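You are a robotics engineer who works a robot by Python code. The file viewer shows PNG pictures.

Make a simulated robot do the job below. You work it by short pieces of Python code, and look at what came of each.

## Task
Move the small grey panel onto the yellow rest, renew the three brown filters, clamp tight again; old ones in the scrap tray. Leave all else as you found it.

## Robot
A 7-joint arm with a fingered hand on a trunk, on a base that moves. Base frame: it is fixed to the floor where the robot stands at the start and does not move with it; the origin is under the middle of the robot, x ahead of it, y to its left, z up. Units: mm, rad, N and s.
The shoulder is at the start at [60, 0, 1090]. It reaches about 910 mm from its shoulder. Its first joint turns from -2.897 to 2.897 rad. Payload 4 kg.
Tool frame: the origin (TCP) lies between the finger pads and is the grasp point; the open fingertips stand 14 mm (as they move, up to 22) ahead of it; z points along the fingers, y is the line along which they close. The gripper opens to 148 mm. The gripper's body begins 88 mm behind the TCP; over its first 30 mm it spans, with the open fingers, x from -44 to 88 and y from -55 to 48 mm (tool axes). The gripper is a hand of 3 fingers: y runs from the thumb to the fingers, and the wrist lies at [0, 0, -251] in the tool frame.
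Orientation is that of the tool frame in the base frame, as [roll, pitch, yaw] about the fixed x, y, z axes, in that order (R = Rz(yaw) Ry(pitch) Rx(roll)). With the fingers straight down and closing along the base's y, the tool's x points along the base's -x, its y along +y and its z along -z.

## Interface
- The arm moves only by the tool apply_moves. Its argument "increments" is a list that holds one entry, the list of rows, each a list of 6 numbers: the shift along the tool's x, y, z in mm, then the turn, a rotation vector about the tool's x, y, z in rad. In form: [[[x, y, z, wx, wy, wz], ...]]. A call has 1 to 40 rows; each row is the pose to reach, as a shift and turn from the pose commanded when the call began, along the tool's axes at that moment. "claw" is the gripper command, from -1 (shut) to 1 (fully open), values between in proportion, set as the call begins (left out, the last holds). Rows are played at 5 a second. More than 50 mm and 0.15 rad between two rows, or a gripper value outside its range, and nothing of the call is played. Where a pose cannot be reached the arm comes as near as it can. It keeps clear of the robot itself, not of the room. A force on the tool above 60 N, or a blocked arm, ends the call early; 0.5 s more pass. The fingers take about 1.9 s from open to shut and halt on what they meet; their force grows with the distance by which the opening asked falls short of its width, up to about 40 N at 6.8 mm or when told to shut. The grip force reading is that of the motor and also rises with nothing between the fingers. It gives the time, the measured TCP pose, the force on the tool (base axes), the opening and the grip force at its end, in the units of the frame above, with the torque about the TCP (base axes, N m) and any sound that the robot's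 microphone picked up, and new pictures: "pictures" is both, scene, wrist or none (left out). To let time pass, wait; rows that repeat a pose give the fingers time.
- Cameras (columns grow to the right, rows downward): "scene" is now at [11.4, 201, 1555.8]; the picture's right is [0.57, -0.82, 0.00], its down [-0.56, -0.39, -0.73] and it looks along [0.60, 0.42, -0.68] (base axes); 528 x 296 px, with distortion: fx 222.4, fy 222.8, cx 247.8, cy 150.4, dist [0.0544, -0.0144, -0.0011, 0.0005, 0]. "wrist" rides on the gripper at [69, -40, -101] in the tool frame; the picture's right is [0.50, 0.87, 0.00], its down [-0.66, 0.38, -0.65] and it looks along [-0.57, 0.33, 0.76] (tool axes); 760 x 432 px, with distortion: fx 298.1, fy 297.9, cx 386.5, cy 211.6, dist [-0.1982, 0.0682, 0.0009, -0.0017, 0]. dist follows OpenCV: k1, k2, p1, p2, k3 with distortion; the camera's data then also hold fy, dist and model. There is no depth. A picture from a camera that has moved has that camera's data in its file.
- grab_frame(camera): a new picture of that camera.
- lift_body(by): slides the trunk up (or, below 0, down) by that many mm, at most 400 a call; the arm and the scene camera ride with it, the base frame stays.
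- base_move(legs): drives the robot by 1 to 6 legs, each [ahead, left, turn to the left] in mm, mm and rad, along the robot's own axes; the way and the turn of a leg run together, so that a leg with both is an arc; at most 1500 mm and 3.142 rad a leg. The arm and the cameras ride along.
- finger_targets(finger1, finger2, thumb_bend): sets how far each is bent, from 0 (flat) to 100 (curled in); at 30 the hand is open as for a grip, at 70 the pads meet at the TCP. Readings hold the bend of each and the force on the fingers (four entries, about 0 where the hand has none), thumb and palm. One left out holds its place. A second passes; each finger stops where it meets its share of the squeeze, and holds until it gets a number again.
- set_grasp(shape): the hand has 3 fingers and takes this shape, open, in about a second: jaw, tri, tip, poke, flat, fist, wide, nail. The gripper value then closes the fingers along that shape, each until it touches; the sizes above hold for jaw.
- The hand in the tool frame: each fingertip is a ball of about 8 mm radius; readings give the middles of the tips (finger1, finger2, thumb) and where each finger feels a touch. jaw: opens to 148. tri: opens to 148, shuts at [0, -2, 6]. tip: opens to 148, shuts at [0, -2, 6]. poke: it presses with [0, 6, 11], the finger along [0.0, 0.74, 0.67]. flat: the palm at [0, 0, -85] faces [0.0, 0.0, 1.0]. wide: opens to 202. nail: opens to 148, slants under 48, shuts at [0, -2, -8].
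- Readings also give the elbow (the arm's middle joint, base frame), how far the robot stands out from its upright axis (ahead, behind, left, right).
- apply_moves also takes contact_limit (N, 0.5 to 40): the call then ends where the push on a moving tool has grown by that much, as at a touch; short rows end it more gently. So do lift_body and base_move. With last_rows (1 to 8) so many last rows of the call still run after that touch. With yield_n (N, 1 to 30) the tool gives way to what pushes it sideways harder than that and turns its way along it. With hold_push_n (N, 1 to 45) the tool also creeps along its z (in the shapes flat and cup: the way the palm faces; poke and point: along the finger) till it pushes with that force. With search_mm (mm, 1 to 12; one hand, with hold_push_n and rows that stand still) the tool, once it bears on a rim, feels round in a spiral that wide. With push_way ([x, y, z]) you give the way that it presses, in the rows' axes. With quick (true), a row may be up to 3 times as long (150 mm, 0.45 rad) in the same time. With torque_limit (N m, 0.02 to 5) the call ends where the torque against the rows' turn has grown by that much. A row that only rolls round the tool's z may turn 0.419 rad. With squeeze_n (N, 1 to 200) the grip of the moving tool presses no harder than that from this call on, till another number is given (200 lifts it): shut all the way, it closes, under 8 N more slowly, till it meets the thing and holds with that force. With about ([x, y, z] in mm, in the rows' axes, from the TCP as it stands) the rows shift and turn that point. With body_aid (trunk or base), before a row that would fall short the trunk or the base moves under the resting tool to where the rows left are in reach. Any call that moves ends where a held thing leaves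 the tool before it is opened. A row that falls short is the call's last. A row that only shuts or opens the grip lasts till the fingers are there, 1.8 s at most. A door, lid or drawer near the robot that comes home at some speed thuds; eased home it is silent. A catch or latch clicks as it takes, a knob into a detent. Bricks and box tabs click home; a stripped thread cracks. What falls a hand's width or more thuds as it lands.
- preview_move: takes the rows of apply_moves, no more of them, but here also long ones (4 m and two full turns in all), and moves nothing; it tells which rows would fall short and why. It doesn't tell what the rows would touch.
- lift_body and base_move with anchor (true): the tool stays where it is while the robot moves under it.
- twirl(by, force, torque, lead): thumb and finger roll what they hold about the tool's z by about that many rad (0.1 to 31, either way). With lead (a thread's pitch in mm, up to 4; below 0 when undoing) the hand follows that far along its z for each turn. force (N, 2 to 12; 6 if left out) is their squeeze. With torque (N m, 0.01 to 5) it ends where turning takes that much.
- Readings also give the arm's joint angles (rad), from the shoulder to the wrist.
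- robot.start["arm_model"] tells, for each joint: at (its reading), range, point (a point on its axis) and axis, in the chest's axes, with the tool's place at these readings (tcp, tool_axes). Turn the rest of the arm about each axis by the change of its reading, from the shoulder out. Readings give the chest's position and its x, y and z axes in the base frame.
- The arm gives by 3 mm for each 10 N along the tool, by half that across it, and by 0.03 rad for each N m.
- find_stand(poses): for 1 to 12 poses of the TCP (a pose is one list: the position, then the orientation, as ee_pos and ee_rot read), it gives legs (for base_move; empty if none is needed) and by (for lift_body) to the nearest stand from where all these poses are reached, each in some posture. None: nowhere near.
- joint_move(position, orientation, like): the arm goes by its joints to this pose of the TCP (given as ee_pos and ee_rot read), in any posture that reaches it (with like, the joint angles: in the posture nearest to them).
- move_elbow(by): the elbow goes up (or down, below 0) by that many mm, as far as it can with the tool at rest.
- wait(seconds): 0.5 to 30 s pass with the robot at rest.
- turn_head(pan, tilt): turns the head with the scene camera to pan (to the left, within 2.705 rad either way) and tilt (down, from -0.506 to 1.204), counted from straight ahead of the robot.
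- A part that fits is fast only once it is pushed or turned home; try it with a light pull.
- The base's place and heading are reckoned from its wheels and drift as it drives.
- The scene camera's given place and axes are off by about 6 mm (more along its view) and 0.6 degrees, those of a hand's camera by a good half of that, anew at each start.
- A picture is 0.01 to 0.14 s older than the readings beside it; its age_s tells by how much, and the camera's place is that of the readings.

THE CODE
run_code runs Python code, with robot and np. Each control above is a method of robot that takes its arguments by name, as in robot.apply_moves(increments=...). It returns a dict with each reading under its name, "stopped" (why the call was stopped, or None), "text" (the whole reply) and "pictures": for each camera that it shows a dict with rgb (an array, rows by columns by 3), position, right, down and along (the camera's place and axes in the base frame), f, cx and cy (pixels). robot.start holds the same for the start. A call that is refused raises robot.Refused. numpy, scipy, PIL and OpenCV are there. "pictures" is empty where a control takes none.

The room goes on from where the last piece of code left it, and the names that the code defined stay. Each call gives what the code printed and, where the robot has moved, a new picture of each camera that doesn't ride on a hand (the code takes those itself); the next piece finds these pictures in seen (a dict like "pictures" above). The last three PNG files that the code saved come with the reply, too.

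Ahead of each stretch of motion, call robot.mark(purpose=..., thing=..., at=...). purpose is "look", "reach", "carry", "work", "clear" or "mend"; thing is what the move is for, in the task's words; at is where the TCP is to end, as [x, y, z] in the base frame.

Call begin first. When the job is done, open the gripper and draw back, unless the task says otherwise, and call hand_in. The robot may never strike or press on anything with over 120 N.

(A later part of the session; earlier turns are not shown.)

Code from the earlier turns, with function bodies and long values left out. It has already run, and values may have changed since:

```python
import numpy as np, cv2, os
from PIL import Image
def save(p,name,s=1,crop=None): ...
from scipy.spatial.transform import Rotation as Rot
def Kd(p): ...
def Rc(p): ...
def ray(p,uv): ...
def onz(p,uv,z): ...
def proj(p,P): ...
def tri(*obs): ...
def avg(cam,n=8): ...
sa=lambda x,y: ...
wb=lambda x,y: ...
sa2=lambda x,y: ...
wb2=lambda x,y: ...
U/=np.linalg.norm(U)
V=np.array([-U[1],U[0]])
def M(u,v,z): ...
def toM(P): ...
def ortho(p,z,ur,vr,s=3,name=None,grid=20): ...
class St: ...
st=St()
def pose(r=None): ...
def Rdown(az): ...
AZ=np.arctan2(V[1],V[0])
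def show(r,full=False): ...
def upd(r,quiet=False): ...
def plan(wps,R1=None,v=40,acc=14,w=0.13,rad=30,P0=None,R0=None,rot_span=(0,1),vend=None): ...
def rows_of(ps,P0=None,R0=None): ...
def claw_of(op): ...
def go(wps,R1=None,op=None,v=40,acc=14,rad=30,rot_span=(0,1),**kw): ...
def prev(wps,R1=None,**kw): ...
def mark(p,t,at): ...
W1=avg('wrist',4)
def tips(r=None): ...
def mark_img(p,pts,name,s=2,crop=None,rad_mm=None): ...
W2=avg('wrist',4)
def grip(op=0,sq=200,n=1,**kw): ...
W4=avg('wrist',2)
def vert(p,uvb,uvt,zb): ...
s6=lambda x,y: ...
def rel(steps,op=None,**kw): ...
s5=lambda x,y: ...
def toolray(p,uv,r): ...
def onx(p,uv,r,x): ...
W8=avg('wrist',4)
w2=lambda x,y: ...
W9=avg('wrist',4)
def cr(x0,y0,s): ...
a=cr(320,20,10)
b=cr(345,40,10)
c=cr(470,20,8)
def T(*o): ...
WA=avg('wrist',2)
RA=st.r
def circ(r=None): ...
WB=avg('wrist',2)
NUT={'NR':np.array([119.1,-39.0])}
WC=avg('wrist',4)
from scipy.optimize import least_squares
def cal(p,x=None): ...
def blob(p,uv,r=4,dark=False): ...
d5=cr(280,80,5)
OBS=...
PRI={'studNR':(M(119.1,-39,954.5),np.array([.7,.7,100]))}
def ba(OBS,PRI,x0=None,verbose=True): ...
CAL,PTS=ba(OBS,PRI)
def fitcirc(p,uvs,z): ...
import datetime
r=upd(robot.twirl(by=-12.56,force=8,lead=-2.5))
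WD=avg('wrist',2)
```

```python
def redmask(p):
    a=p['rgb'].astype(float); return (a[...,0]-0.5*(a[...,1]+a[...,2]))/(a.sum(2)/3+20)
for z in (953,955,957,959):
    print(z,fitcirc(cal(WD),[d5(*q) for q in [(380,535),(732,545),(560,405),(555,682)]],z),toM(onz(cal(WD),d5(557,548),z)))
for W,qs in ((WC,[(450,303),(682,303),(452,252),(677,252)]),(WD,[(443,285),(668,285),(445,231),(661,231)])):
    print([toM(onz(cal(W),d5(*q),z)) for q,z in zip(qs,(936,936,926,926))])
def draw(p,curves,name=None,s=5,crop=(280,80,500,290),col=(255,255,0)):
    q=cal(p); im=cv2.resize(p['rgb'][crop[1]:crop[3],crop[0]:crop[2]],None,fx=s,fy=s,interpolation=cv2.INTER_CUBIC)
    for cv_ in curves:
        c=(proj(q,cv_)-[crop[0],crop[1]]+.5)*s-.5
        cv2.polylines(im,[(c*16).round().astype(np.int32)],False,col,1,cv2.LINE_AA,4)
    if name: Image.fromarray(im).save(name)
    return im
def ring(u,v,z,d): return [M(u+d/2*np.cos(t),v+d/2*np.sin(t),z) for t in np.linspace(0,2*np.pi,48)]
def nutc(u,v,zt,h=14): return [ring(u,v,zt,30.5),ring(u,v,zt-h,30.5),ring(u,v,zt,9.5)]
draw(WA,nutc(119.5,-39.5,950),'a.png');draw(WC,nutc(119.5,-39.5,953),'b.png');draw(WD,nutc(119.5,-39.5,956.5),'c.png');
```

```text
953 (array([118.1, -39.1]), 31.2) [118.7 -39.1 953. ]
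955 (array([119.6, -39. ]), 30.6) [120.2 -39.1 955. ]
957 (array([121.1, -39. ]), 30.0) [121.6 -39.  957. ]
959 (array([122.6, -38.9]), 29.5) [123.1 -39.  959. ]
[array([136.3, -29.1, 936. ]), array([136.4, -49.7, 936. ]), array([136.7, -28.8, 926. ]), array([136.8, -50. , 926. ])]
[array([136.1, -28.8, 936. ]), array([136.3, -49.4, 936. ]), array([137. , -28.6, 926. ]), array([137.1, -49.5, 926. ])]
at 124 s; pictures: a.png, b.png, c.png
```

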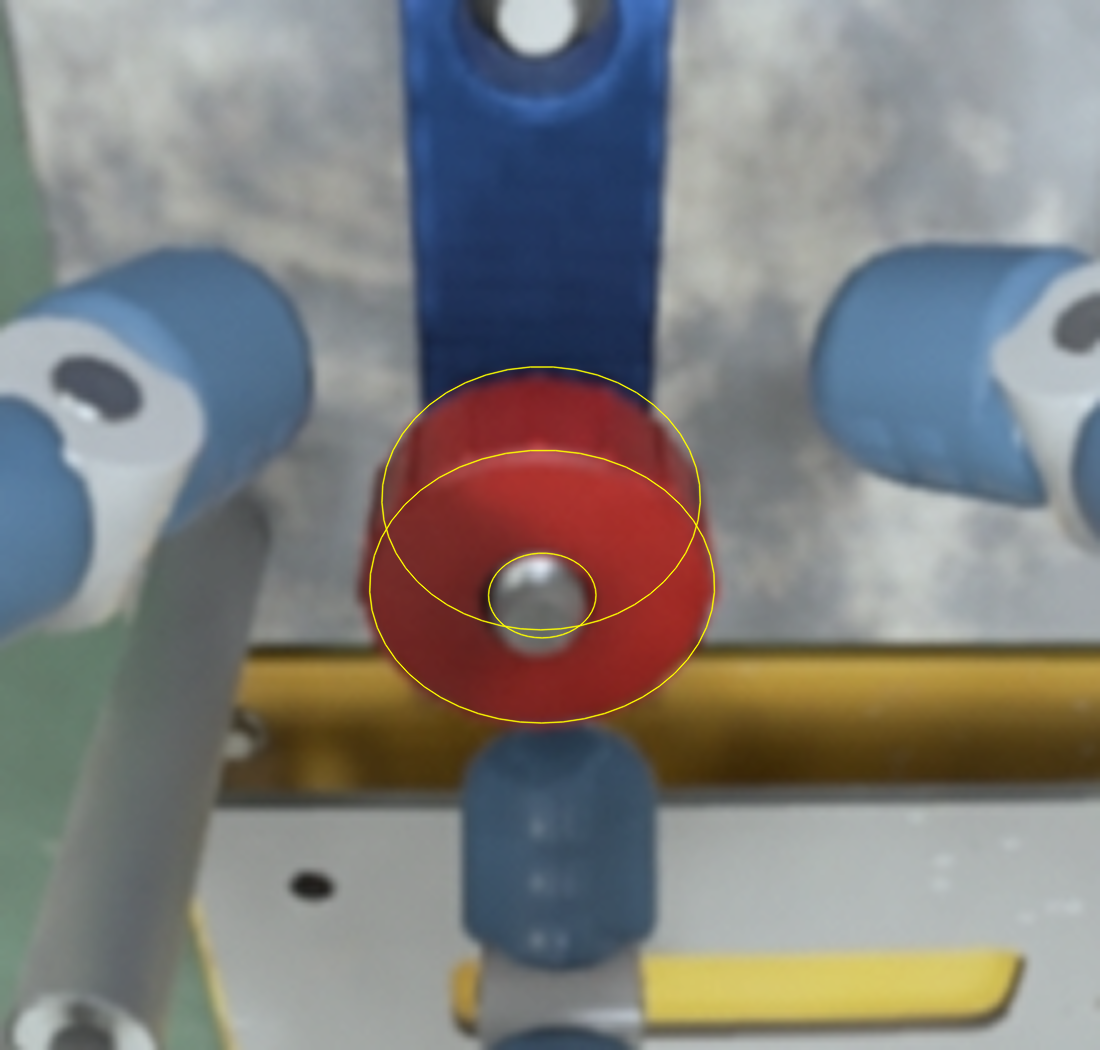

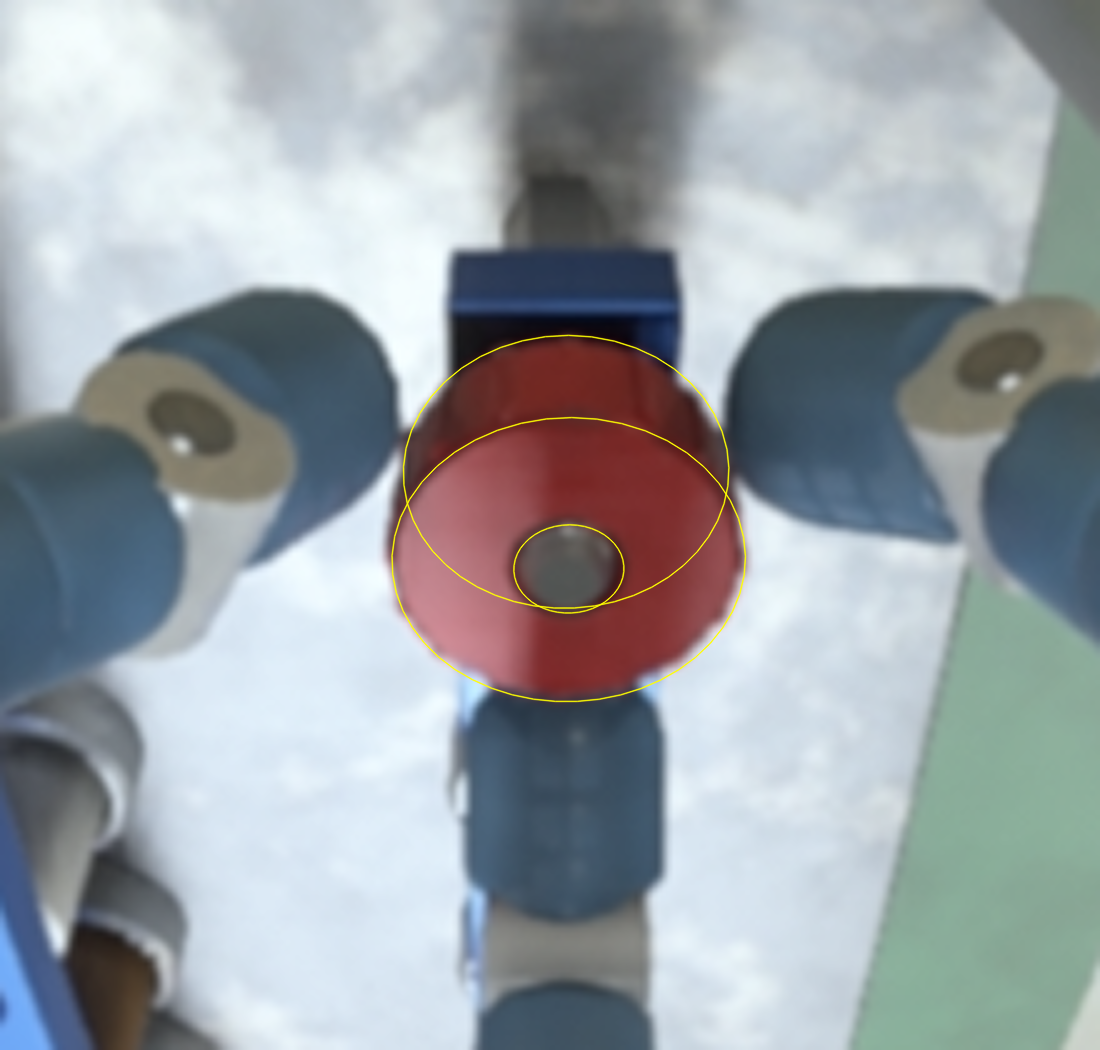

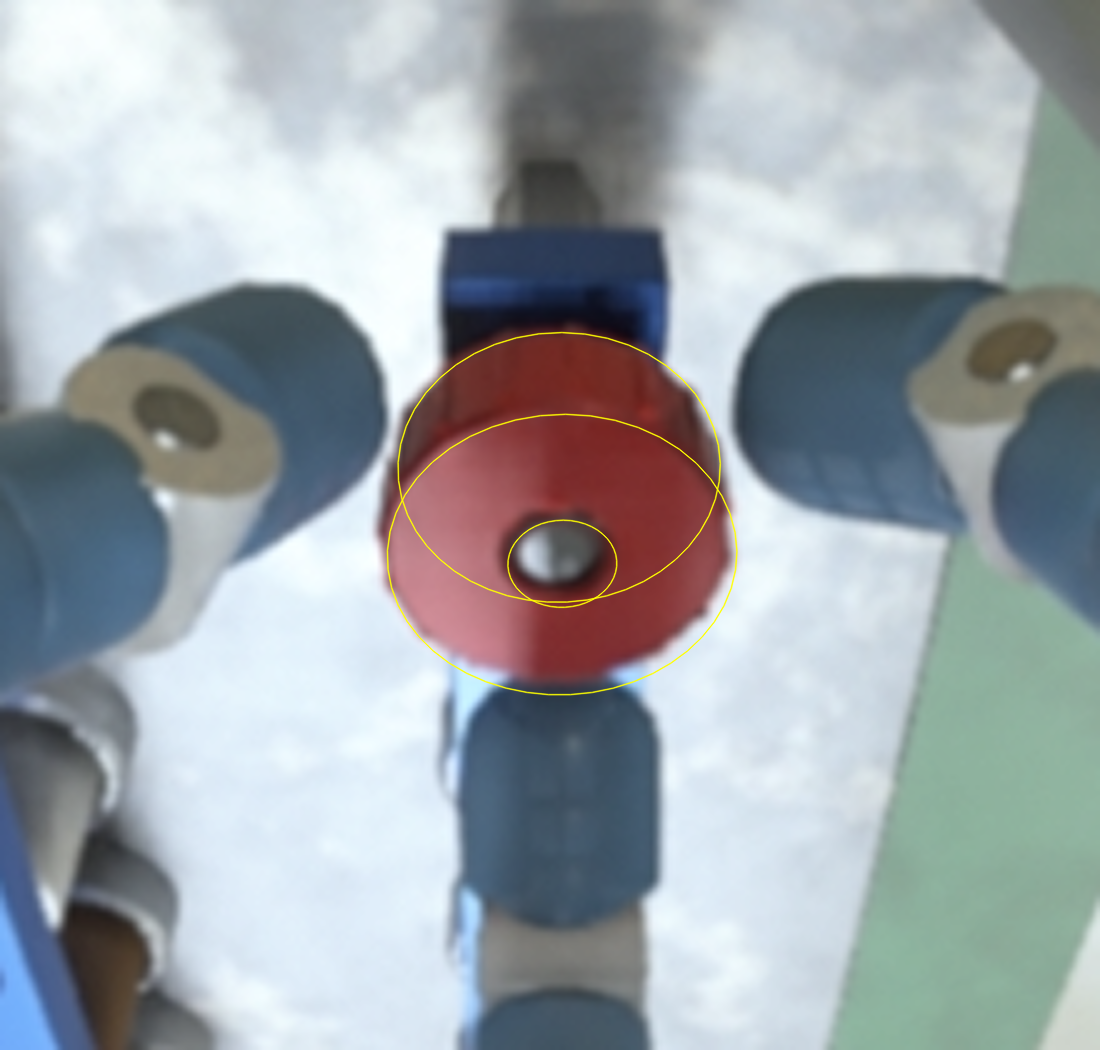

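```python
print(RA['joint angles'],RA['elbow'],st.r['joint angles'],st.r['elbow'])
def prof(total,wmax=0.41,acc=0.2):
    a=abs(total); vm=wmax
    if vm*vm/acc>a: vm=np.sqrt(a*acc)
    ta=vm/acc; T=a/vm+ta; n=int(np.ceil(T)); out=[]
    for k in range(1,n+1):
        t=T*k/n
        out.append(0.5*acc*t*t if t<ta else (a-0.5*acc*(T-t)**2 if t>T-ta else 0.5*acc*ta*ta+vm*(t-ta)))
    return np.array(out)/a
f=prof(5.4); print(len(f))
rows=[[0,0,float(1.5*x),0,0,float(5.4*x)] for x in f]
print(robot.preview_move(increments=[rows])['text'])
```

```text
[0.023, 0.513, -0.154, 1.7, 0.103, 0.932, 0.037] [265.1, 239.4, 1367.4] [0.656, 0.606, 0.714, 1.689, -0.457, 1.026, -2.681] [251.7, 137.5, 1352.2]
16
every row is in reach
fingertips at the last pose, as now bent (base frame): [[545.0, 159.0, 952.0], [518.0, 194.0, 952.0], [563.0, 200.0, 952.0]]
at 124 s; pictures: scene
```

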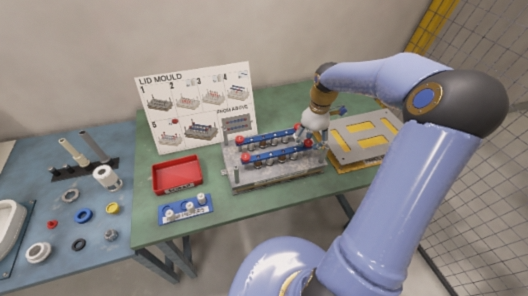

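```python
def spin(th,d=(0,0,0),op=None,pre=0,quiet=False,post=None,**kw):
    """roll about the tool's z by th, with a shift d=(u,v,z) spread over the rows"""
    P,R=pose(); dt=R.T@np.array([*(d[0]*U+d[1]*V),d[2]])
    rows=[[0,0,0,0,0,0]]*pre+[[*map(float,dt*x),0,0,float(th*x)] for x in prof(th)]
    if post is not None: rows+= [[float(dt[0]),float(dt[1]),float(dt[2]-post),0,0,float(th)]]
    if op is not None: kw['claw']=claw_of(op)
    return upd(robot.apply_moves(increments=[rows],**kw),quiet)
mark('work','red clamp nut, near right',M(119.2,-39.3,954))
try:
    r=spin(5.24,(-.4,.4,-5),op=40); print(r['joint angles'])
    r=spin(-5.24,(0,0,1.05),op=0,pre=1,squeeze_n=10,post=1.5); print(r['joint angles']); circ()
except robot.Refused as e: print('refused',e)
WE=avg('wrist',2); draw(WE,nutc(118.9,-39.4,955.3,13),'a.png');
```

```text
t 126.9 stopped None | pos [541.1, 185.9, 955.7] M [118.3 -40.9 955.7] az-AZ -2.616 tilt [-0.005 -0.002] | F [0.4, 0.3, 0.6] T [0.01, 0.03, 0.02] | open 39.1 grip 0.2 ff [0.1, 0.1, 0.0, 0.0, 0.1, 0.0]
    joints allow a turn about the tool's z of: [1.571, -5.934]
[-0.204, 0.55, -0.461, 1.693, 0.283, 0.972, 1.984]
t 131.1 stopped None | pos [542.2, 185.0, 956.2] M [119.4 -40.1 956.2] az-AZ 2.627 tilt [-0.001 -0.007] | F [1.8, -0.5, -4.0] T [-0.02, -0.05, -0.03] | open 23.8 grip 9.8 ff [8.9, 8.3, 0.1, 0.0, 9.6, 0.0]
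    touch: [[12.5, 7.8, 6.8], [-11.6, 7.5, 6.3], [-1.2, -16.0, 6.1]]
    joints allow a turn about the tool's z of: [6.283, -0.698]
[0.661, 0.611, 0.719, 1.695, -0.468, 1.016, -2.676]
centre of tips: tool [ 0.2 -0.1  5.4] radius 19.9 M [119.7 -40.1 950.8]
at 131 s; pictures: scene, a.png
```

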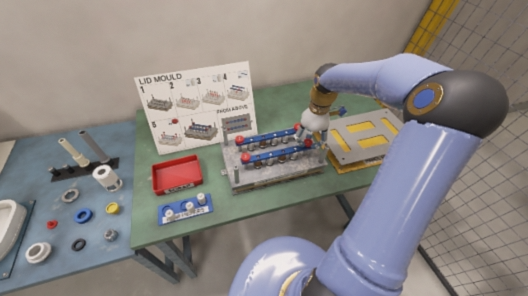

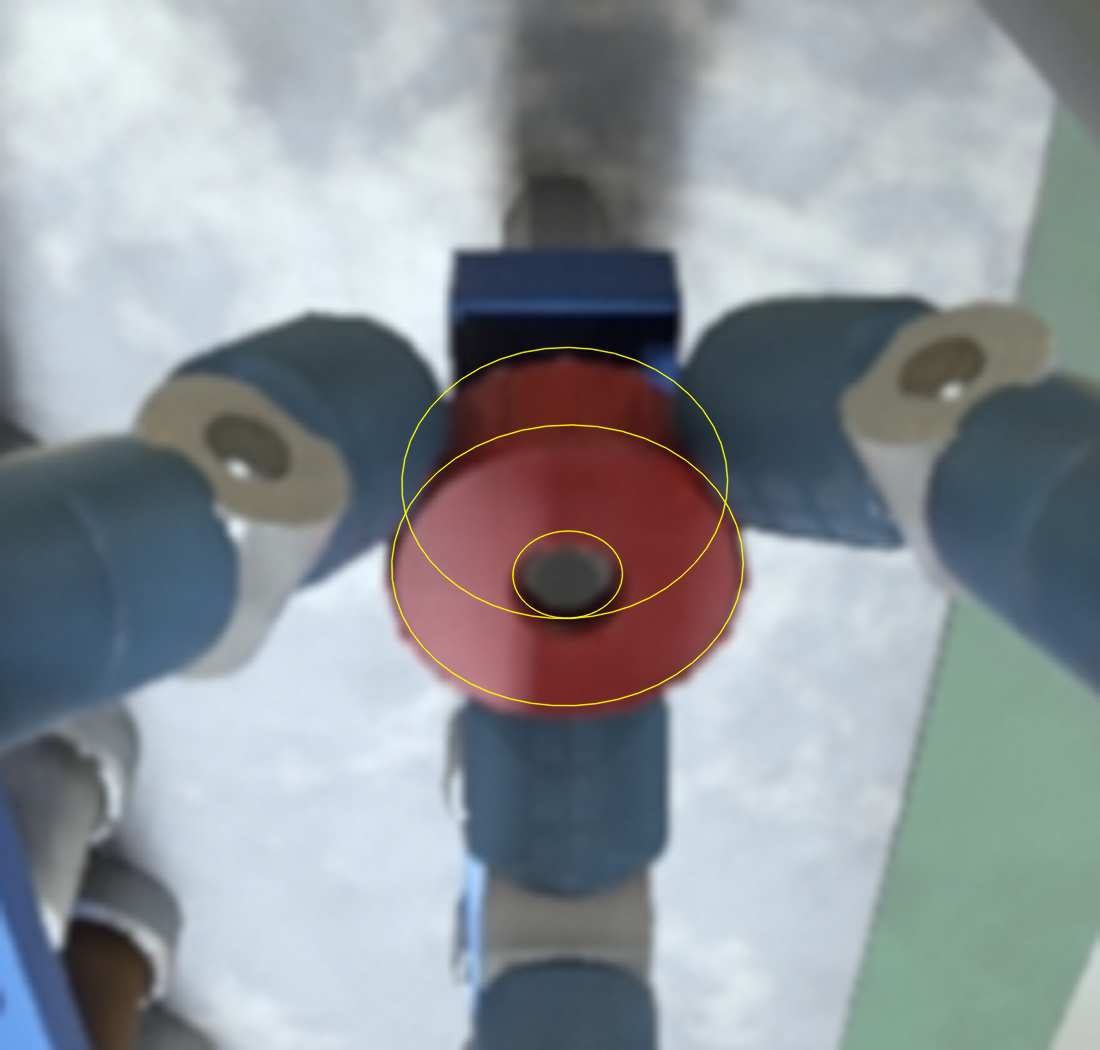

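```python
from scipy import ndimage as ndi
def sample(img,uv): return ndi.map_coordinates(img,[uv[:,1],uv[:,0]],order=1,mode='nearest')
def nut_top(p,u,v,z0,D=31.0):
    """height of the nut's top from its far rim, the axis being known"""
    q=cal(p); m=redmask(p); o=toM(q['position']); a0=np.arctan2(v-o[1],u-o[0])
    ts=a0+np.r_[np.linspace(-1.1,-.0,10),np.linspace(.0,1.1,10)]
    best=[]
    zs=np.arange(z0-8,z0+10,.1)
    for z in zs:
        i=sample(m,proj(q,[M(u+(D/2-.6)*np.cos(t),v+(D/2-.6)*np.sin(t),z) for t in ts]))
        e=sample(m,proj(q,[M(u+(D/2+.6)*np.cos(t),v+(D/2+.6)*np.sin(t),z) for t in ts]))
        best.append((i-e).mean())
    return round(float(zs[np.argmax(best)]),1)
print([nut_top(W,119,-39.4,954) for W in (W9,WA,WB,WC,WD,WE)])
def stroke_off(c,zt,th=5.24,pull=1.5):
    P=toM(pose()[0])
    r=spin(th,(0,0,-pull+st.dz),op=40,quiet=True); P1=toM(pose()[0])
    r=spin(-th,(0,0,1.25*th/6.283),op=0,pre=1,squeeze_n=10,post=pull,quiet=True)
    W=avg('wrist',1); z=nut_top(W,c[0],c[1],zt)
    print('t',r['t'],r['stopped'],'open pose',P1,'end',toM(pose()[0]),'F',r['contact_force'],'open',r['opening'],'nut top',z)
    return r,W,z
st.dz=0; zt=957
for i in range(3):
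    r,W,zt=stroke_off((119,-39.4),zt)
    if r['stopped'] or r['contact_force'][2]>-1.5: break
draw(W,nutc(119,-39.4,zt,13),'a.png');
```

```text
[950.6, 950.3, 950.1, 950.9, 952.9, 956.4]
t 139.8 None open pose [119.1 -38.9 955.2] end [120.1 -40.2 956.8] F [0.9, -0.4, -0.8] open 25.2 nut top 956.5
at 140 s; pictures: scene, a.png
```

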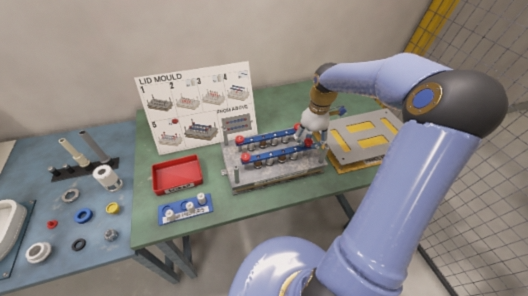

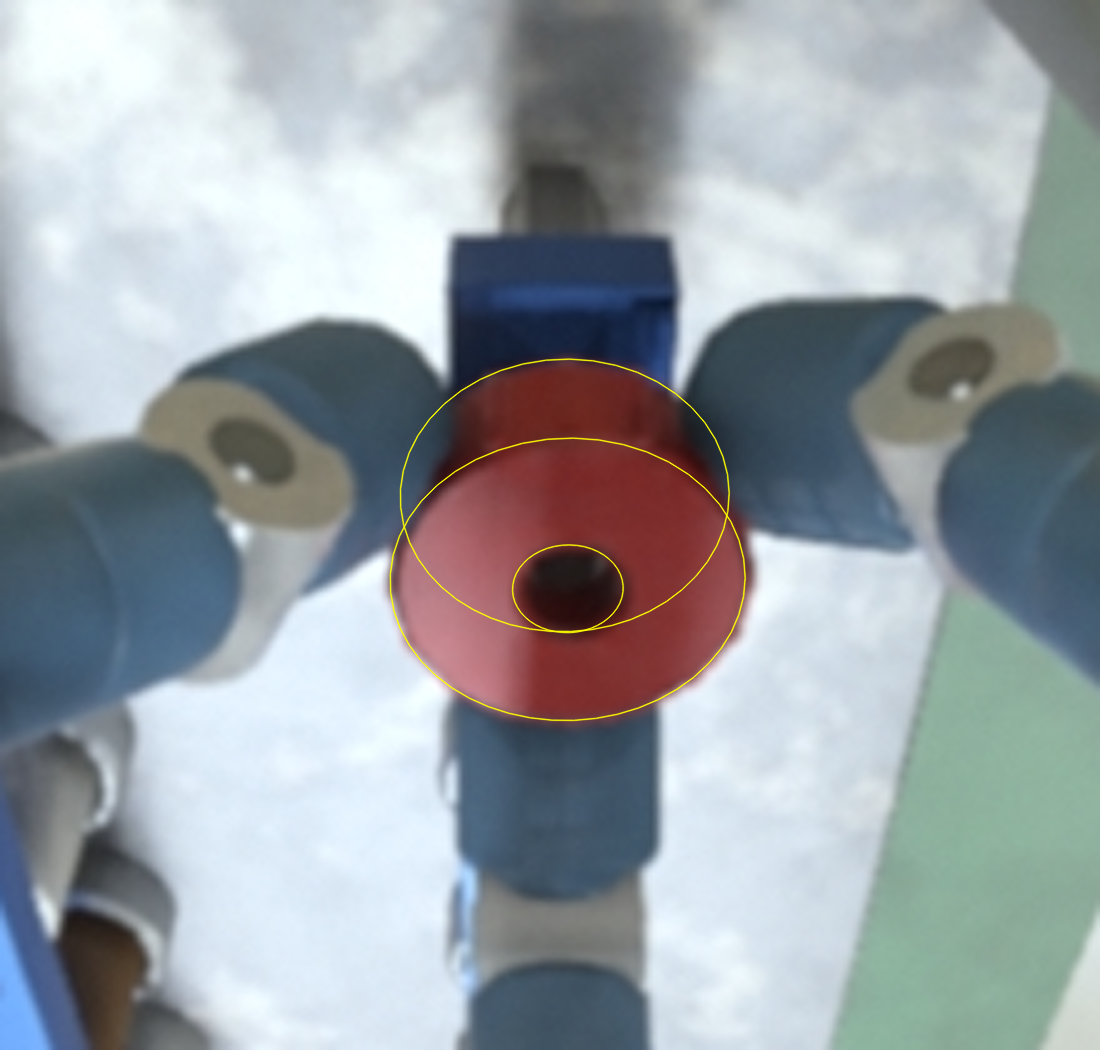

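```python
mark('carry','red clamp nut, near right',M(119.3,-39.5,985))
r=rel([(0,0,2),(0,0,5),(0,0,10),(0,0,16),(0,0,22)],contact_limit=4); circ()
W=avg('wrist',2); WF=W; save(W,'a.png',5,(280,80,500,290))
```

```text
t 141.4 stopped None | pos [543.9, 184.4, 980.3] M [120.5 -38.6 980.3] az-AZ 2.625 tilt [-0.007 -0.005] | F [-0.2, -0.2, 0.3] T [0.01, -0.01, 0.03] | open 25.2 grip 10.0 ff [10.5, 8.3, 0.0, 0.0, 9.1, 0.1]
    touch: [[14.2, 8.3, 6.5], [-13.3, 9.4, 4.8], [0.7, -13.9, 6.1]]
    joints allow a turn about the tool's z of: [6.283, -0.698]
centre of tips: tool [-0.1  1.3  5.4] radius 19.9 M [119.8 -39.7 974.9]
at 141 s; pictures: scene, a.png
```

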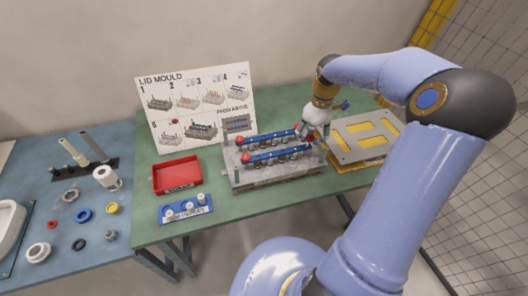

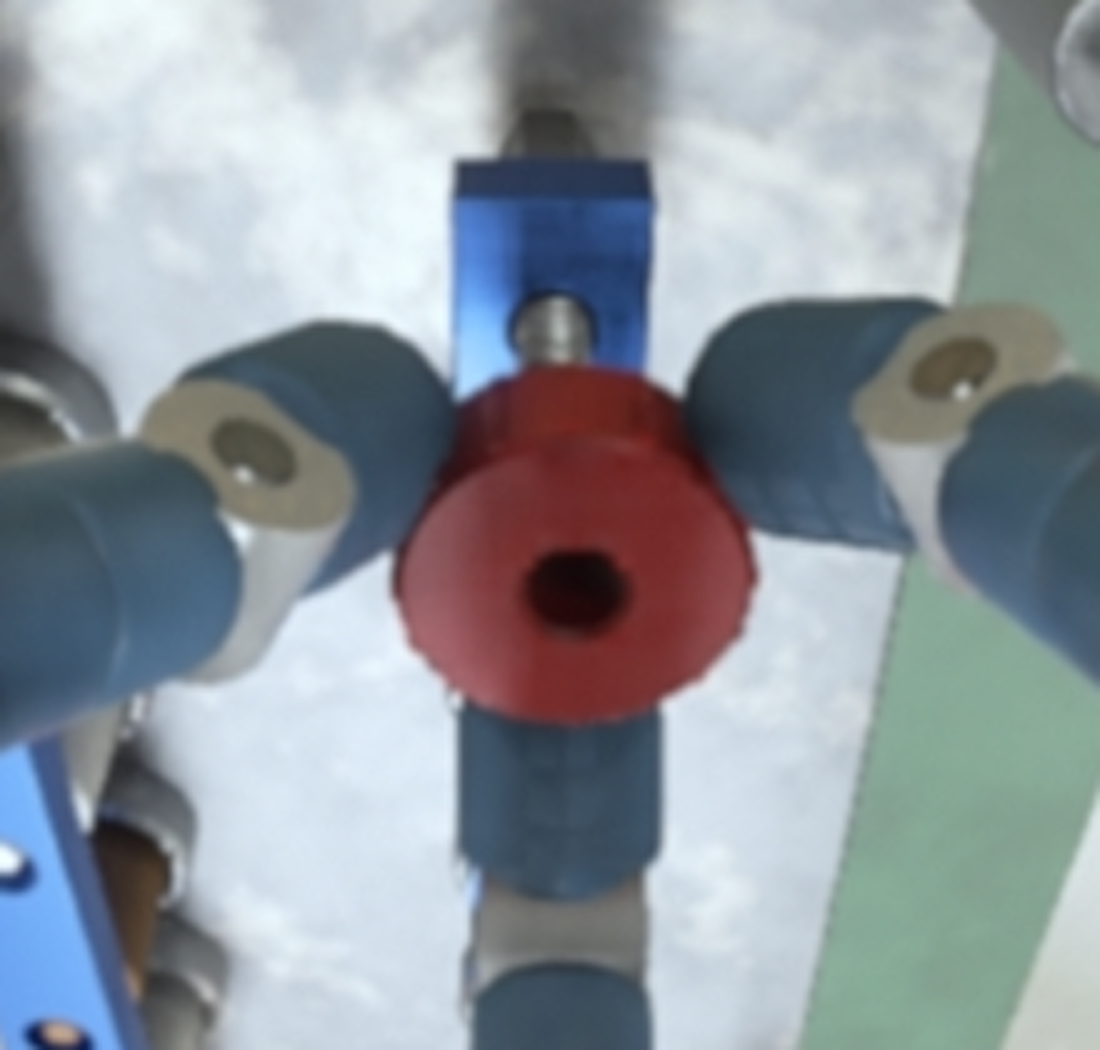

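```python
def go_az(wps,az,**kw):
    """as go(), but turns about the vertical to azimuth az (from AZ), unwrapped from the tracked st.az"""
    P0,R0=pose(); cur=st.az+((np.arctan2(R0[1,1],R0[0,1])-AZ-st.az+np.pi)%(2*np.pi)-np.pi)
    op=kw.pop('op',None); v=kw.pop('v',40); acc=kw.pop('acc',14); rad=kw.pop('rad',30); span=kw.pop('rot_span',(0,1)); quiet=kw.pop('quiet',False); dry=kw.pop('dry',False)
    ang=az-cur
    pts=[P0]+[np.array(p,float) for p in wps]; dense=[pts[0]]
    for i in range(1,len(pts)-1):
        a,b,c=pts[i-1],pts[i],pts[i+1]; la,lc=np.linalg.norm(a-b),np.linalg.norm(c-b)
        ra=min(rad,la*(0.5 if i>1 else 0.7)); rc=min(rad,lc*(0.5 if i<len(pts)-2 else 0.7))
        s=b+(a-b)/la*ra; e=b+(c-b)/lc*rc
        for t in np.linspace(0,1,12): dense.append((1-t)**2*s+2*t*(1-t)*b+t*t*e)
    dense.append(pts[-1]); dense=np.array(dense)
    sl=np.r_[0,np.cumsum(np.linalg.norm(np.diff(dense,axis=0),axis=1))]; L=max(sl[-1],1e-6); fr=span[1]-span[0]
    vm=min(v/L,0.145*fr/max(abs(ang),1e-6)); am=min(acc/L,0.07*fr/max(abs(ang),1e-6))
    if vm*vm/am>1: vm=np.sqrt(am)
    ta=vm/am; T_=1/vm+ta; n=max(1,int(np.ceil(T_)))
    fix=Rot.from_matrix(R0.T@Rdown(AZ+cur)).as_rotvec(); rows=[]; last=np.zeros(3)
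    for k in range(1,n+1):
        t=T_*k/n
        f=0.5*am*t*t if t<ta else (1-0.5*am*(T_-t)**2 if t>T_-ta else 0.5*am*ta*ta+vm*(t-ta))
        P=np.array([np.interp(f*L,sl,dense[:,j]) for j in range(3)]); g=np.clip((f-span[0])/fr,0,1)
        rv=(Rot.from_rotvec(fix*f*st.fixgain)*Rot.from_rotvec([0,0,-ang*g])).as_rotvec()
        rows.append([*map(float,R0.T@(P-P0)),*map(float,rv)])
    if dry: print(len(rows),robot.preview_move(increments=[rows])['text']); return
    assert len(rows)<=40,len(rows)
    if op is not None: kw['claw']=claw_of(op)
    r=upd(robot.apply_moves(increments=[rows],**kw),quiet)
    if not r['stopped']: st.az=az
    return r
st.az=2.625; st.fixgain=0.7
print('table edge',toM(onz(cal(W8),w2(470,100),828)),toM(onz(cal(W8),w2(500,230),828)),'mould edge',toM(onz(cal(W8),w2(585,100),877)),toM(onz(cal(W9),w2(605,100),877)))
PARK={'NR':(82,-157),'FR':(27,-157),'FL':(-28,-157),'NL':(-83,-157)}
mark('carry','red clamp nut, near right',M(82,-157,843))
r=go_az([M(115,-50,1003),M(82,-157,1003),M(82,-157,865)],0,rot_span=(0,.72),rad=40)
WG=avg('wrist',2); save(WG,'a.png',2)
```

```text
table edge [  94.4 -177.4  828. ] [ 166.4 -178.3  828. ] mould edge [  88.9 -102.   877. ] [  78.4 -100.7  877. ]
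t 147.5 stopped None | pos [418.5, 188.8, 863.3] M [  82.2 -158.1  863.3] az-AZ 0.004 tilt [-0.    -0.004] | F [-0.4, 0.3, 0.1] T [-0.03, 0.0, -0.02] | open 23.8 grip 10.0 ff [10.8, 7.4, 0.1, 0.0, 9.3, 0.1]
    touch: [[13.8, 7.3, 6.1], [-12.9, 8.9, 6.3], [1.0, -14.1, 6.5]]
    joints allow a turn about the tool's z of: [4.538, -3.665]
at 147 s; pictures: scene, a.png
```

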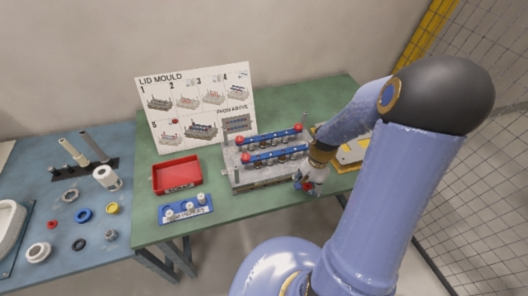

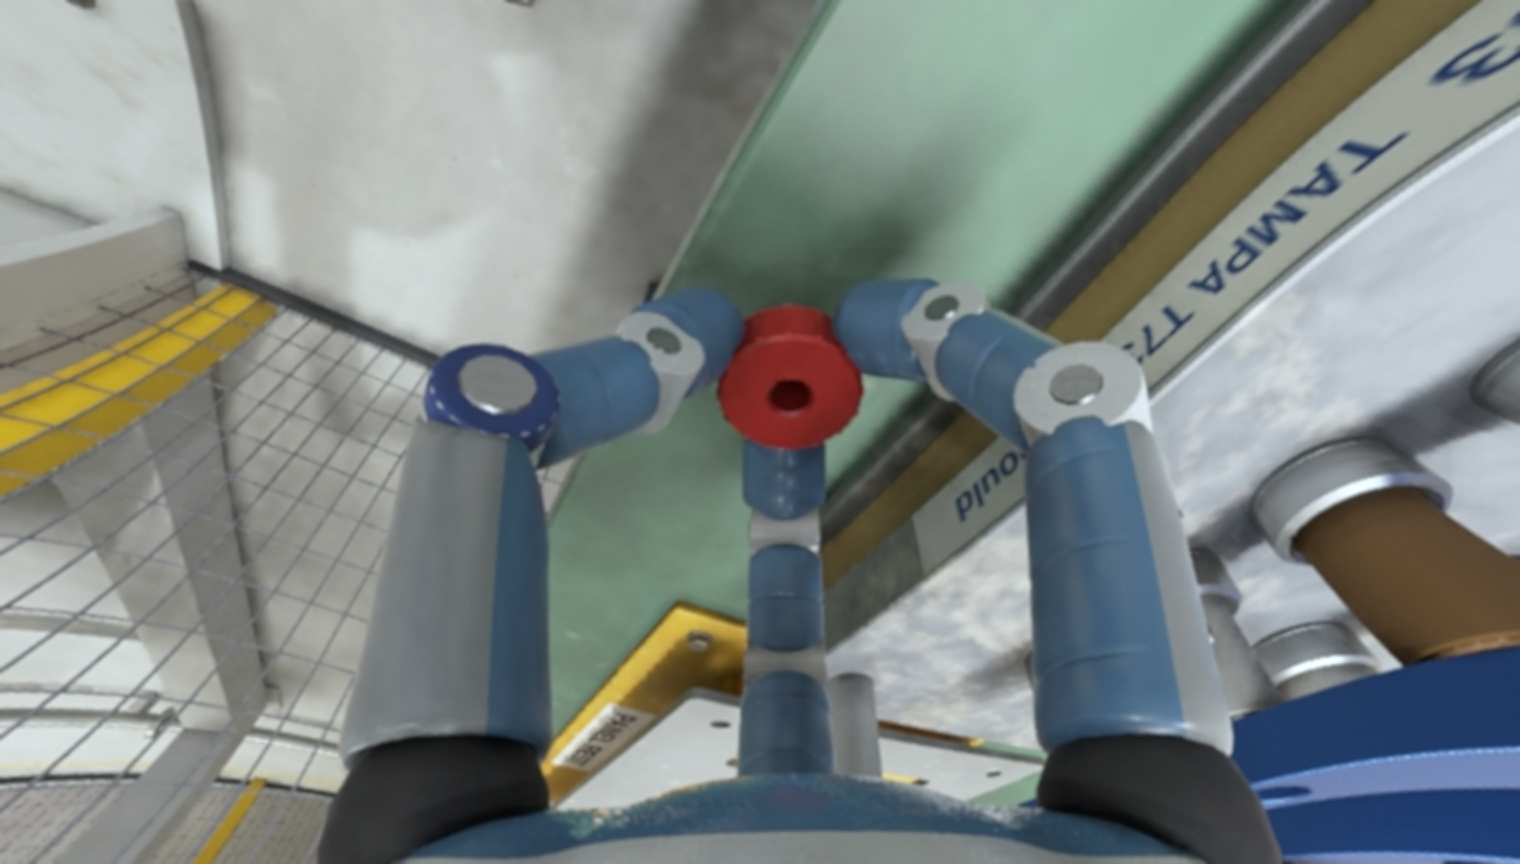

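```python
q=cal(WG)
for z in (824,828,832): print(z,[toM(onz(q,w2(*x),z)) for x in [(830,5),(672,290),(560,505),(1290,10),(1020,300)]])
print([toM(onz(q,w2(*x),877)) for x in [(1510,110),(1160,385),(920,585)]])
ortho(q,828,(-60,260),(-220,-60),4,'a.png',grid=10);
```

```text
824 [array([  14.2, -187.2,  824. ]), array([  92.7, -186.4,  824. ]), array([ 193.6, -187.1,  824. ]), array([ -38.3, -102.9,  824. ]), array([  46.2, -103.6,  824. ])]
828 [array([  14.2, -187.5,  828. ]), array([  90.4, -186.8,  828. ]), array([ 188.5, -187.5,  828. ]), array([ -36.8, -105.6,  828. ]), array([  45.2, -106.3,  828. ])]
832 [array([  14.2, -187.9,  832. ]), array([  88.2, -187.2,  832. ]), array([ 183.4, -187.9,  832. ]), array([ -35.4, -108.4,  832. ]), array([  44.3, -109. ,  832. ])]
[array([ -25.9, -100.7,  877. ]), array([  31.5, -100.4,  877. ]), array([ 109. , -100.4,  877. ])]
at 147 s; pictures: a.png
```

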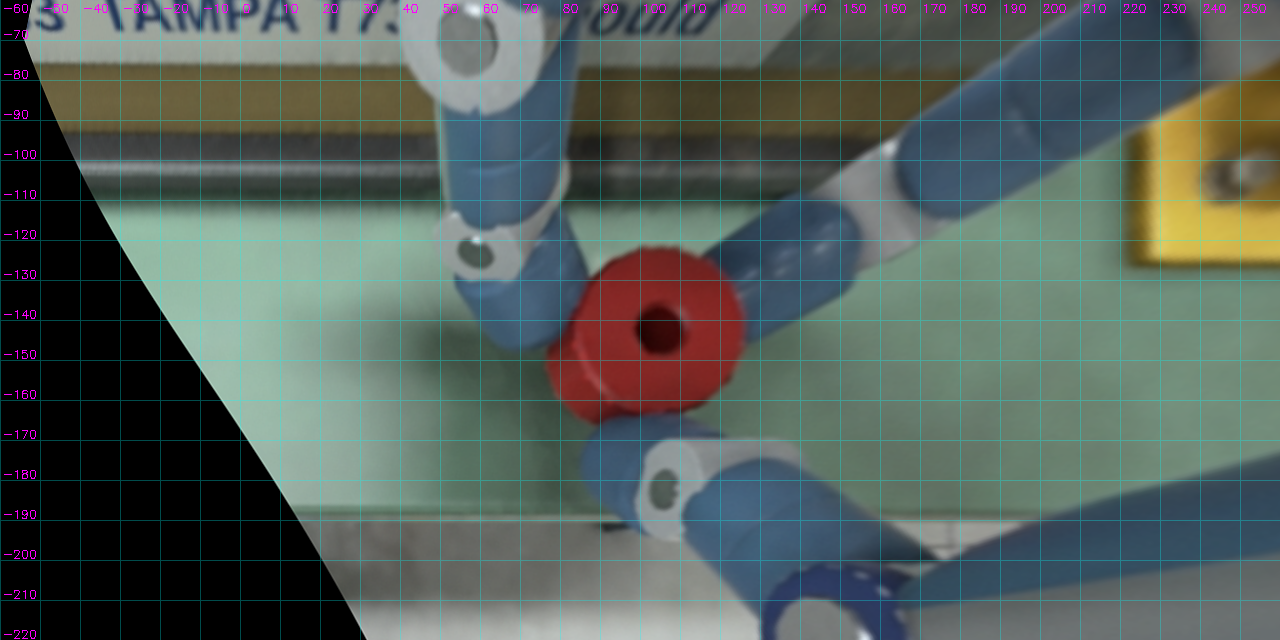

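```python
r=rel([(0,1,-5),(0,1,-10),(0,1,-14),(0,1,-17),(0,1,-20),(0,1,-23),(0,1,-26),(0,1,-28)],contact_limit=3); circ()
WH=avg('wrist',2); save(WH,'a.png',2)
```

```text
t 149.5 stopped None | pos [419.8, 189.7, 836.1] M [  81.7 -156.6  836.1] az-AZ 0.004 tilt [-0.    -0.004] | F [-1.1, 0.1, 0.4] T [0.0, -0.02, 0.0] | open 23.8 grip 9.6 ff [10.9, 7.5, 0.1, 0.0, 9.3, 0.0]
    touch: [[13.9, 6.6, 6.8], [-13.8, 9.2, 5.6], [0.2, -13.9, 6.1]]
    joints allow a turn about the tool's z of: [4.538, -3.665]
centre of tips: tool [-0.2  1.3  5.8] radius 19.9 M [  81.9 -155.3  830.3]
at 149 s; pictures: scene, a.png
```

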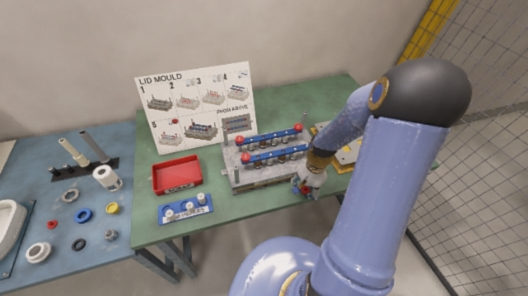

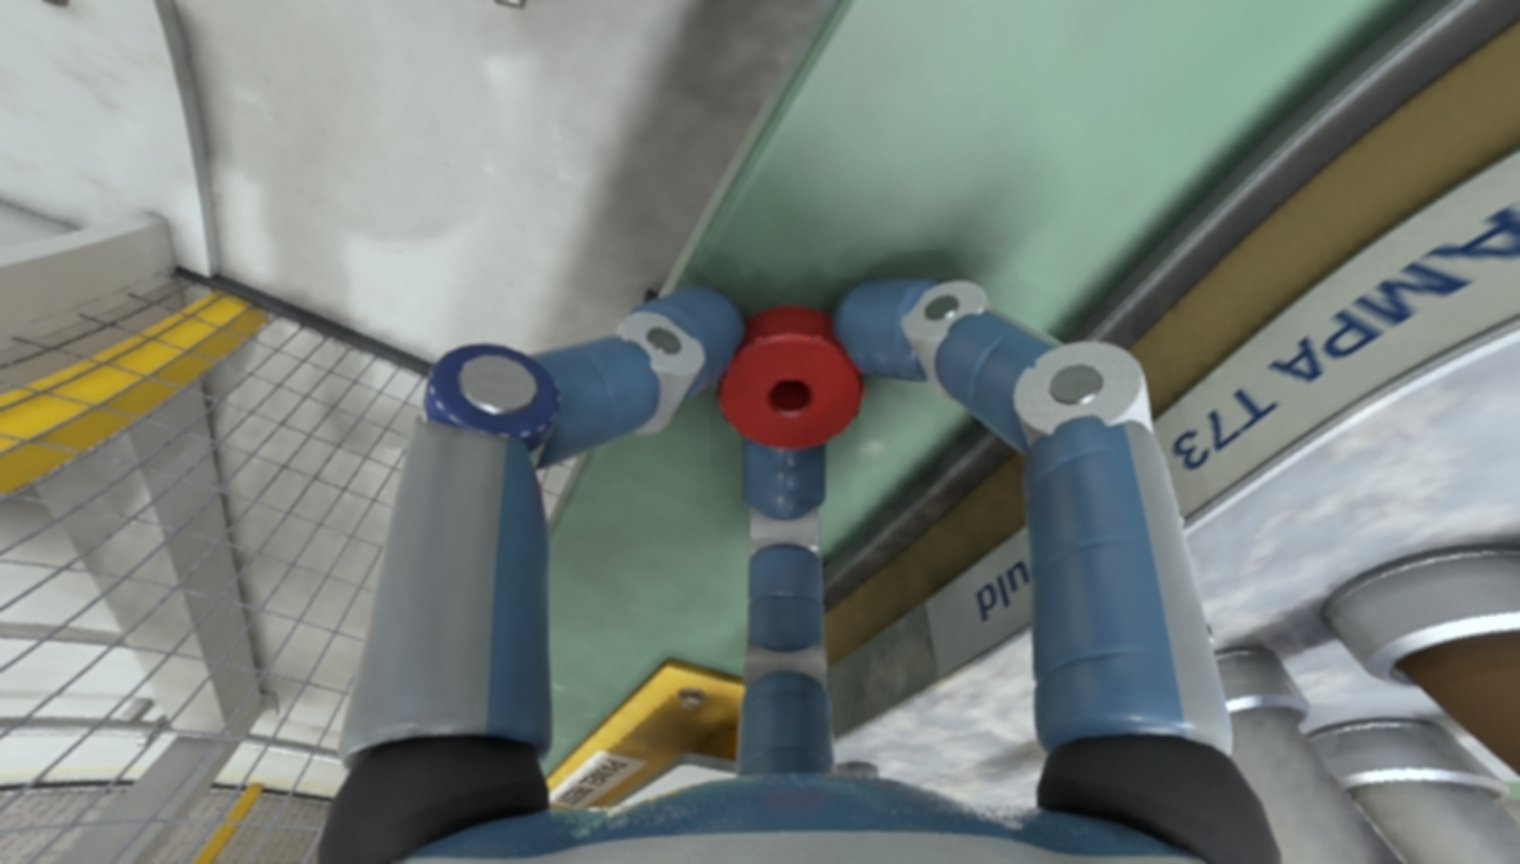

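```python
def TC(*o): X,e=tri(*[(cal(p),uv) for p,uv in o]); return toM(X),e
print(TC((WG,w2(680,603)),(WH,w2(672,660))),TC((WG,w2(700,640)),(WH,w2(690,698))))
for z in (816,820,824): print(z,toM(onz(cal(WG),w2(1290,10),z)),toM(onz(cal(WH),w2(1400,10),z)))
r=rel([(0,0,-2),(0,0,-4),(0,0,-6),(0,0,-8),(0,0,-10)],contact_limit=3); circ()
```

```text
(array([ 236.2, -120. ,  819.8]), [0.1, 0.1]) (array([ 243.9, -106.2,  830.6]), [0.7, 0.7])
816 [-41.3 -97.4 816. ] [-38.1 -99.6 816. ]
820 [ -39.8 -100.1  820. ] [ -36.3 -102.9  820. ]
824 [ -38.3 -102.9  824. ] [ -34.6 -106.2  824. ]
t 150.5 stopped stopped in row 2: the force on the tool changed by as much as was asked; the commanded pose now lies on the row's line, as far along as the tool got | pos [420.0, 189.7, 835.8] M [  81.7 -156.4  835.8] az-AZ 0.004 tilt [-0.    -0.004] | F [-0.4, 0.1, 1.0] T [0.04, 0.0, 0.0] | open 24.1 grip 9.6 ff [11.2, 7.4, 0.0, 0.1, 9.9, 0.0]
    touch: [[13.6, 6.0, 6.2], [-13.4, 8.6, 5.7], [1.3, -13.9, 5.6]]
    joints allow a turn about the tool's z of: [4.538, -3.665]
    stopped in row 2: the force on the tool changed by as much as was asked; the commanded pose now lies on the row's line, as far along as the tool got
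centre of tips: tool [-0.2  1.3  5.8] radius 19.9 M [  81.9 -155.1  830. ]
at 150 s; pictures: scene
```

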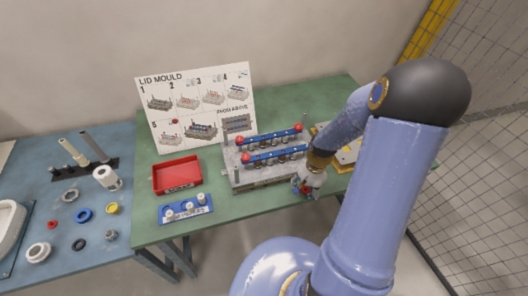

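```python
PARK['NR']=(81.9,-155.2); ZT=822.0
mark('clear','red clamp nut, near right',pose()[0])
r=grip(44,10)
NUT['FR']=np.array([119.6,45.0])
mark('reach','red clamp nut, far right',M(119.6,45,952.5))
r=go_az([M(82,-157,1005),M(119.6,45,1005),M(119.6,45,952.5)],-3.05,rot_span=(.15,.93),rad=40,op=48)
print(r['joint angles'])
WI=avg('wrist',2); draw(WI,nutc(119.6,45,950.3,13),'a.png'); save(WI,'b.png',2)
```

```text
t 152.2 stopped None | pos [420.1, 189.7, 835.6] M [  81.7 -156.3  835.6] az-AZ 0.004 tilt [-0.    -0.004] | F [0.1, -0.6, 0.0] T [0.02, 0.0, 0.0] | open 44.1 grip 0.1 ff [0.0, 0.2, 0.1, 0.0, 0.0, 0.1]
    mean force: [-0.07, 0.03, 0.69]
    joints allow a turn about the tool's z of: [4.538, -3.665]
t 158.7 stopped None | pos [623.0, 207.3, 953.1] M [119.9  43.7 953.1] az-AZ -3.054 tilt [-0.006  0.005] | F [0.2, -0.7, 0.6] T [0.0, 0.0, 0.0] | open 46.3 grip 0.1 ff [0.0, 0.0, 0.0, 0.0, 0.1, 0.0]
    joints allow a turn about the tool's z of: [0.698, -6.283]
[-0.026, 0.731, -0.176, 1.318, 0.136, 1.108, 2.615]
at 159 s; pictures: scene, a.png, b.png
```

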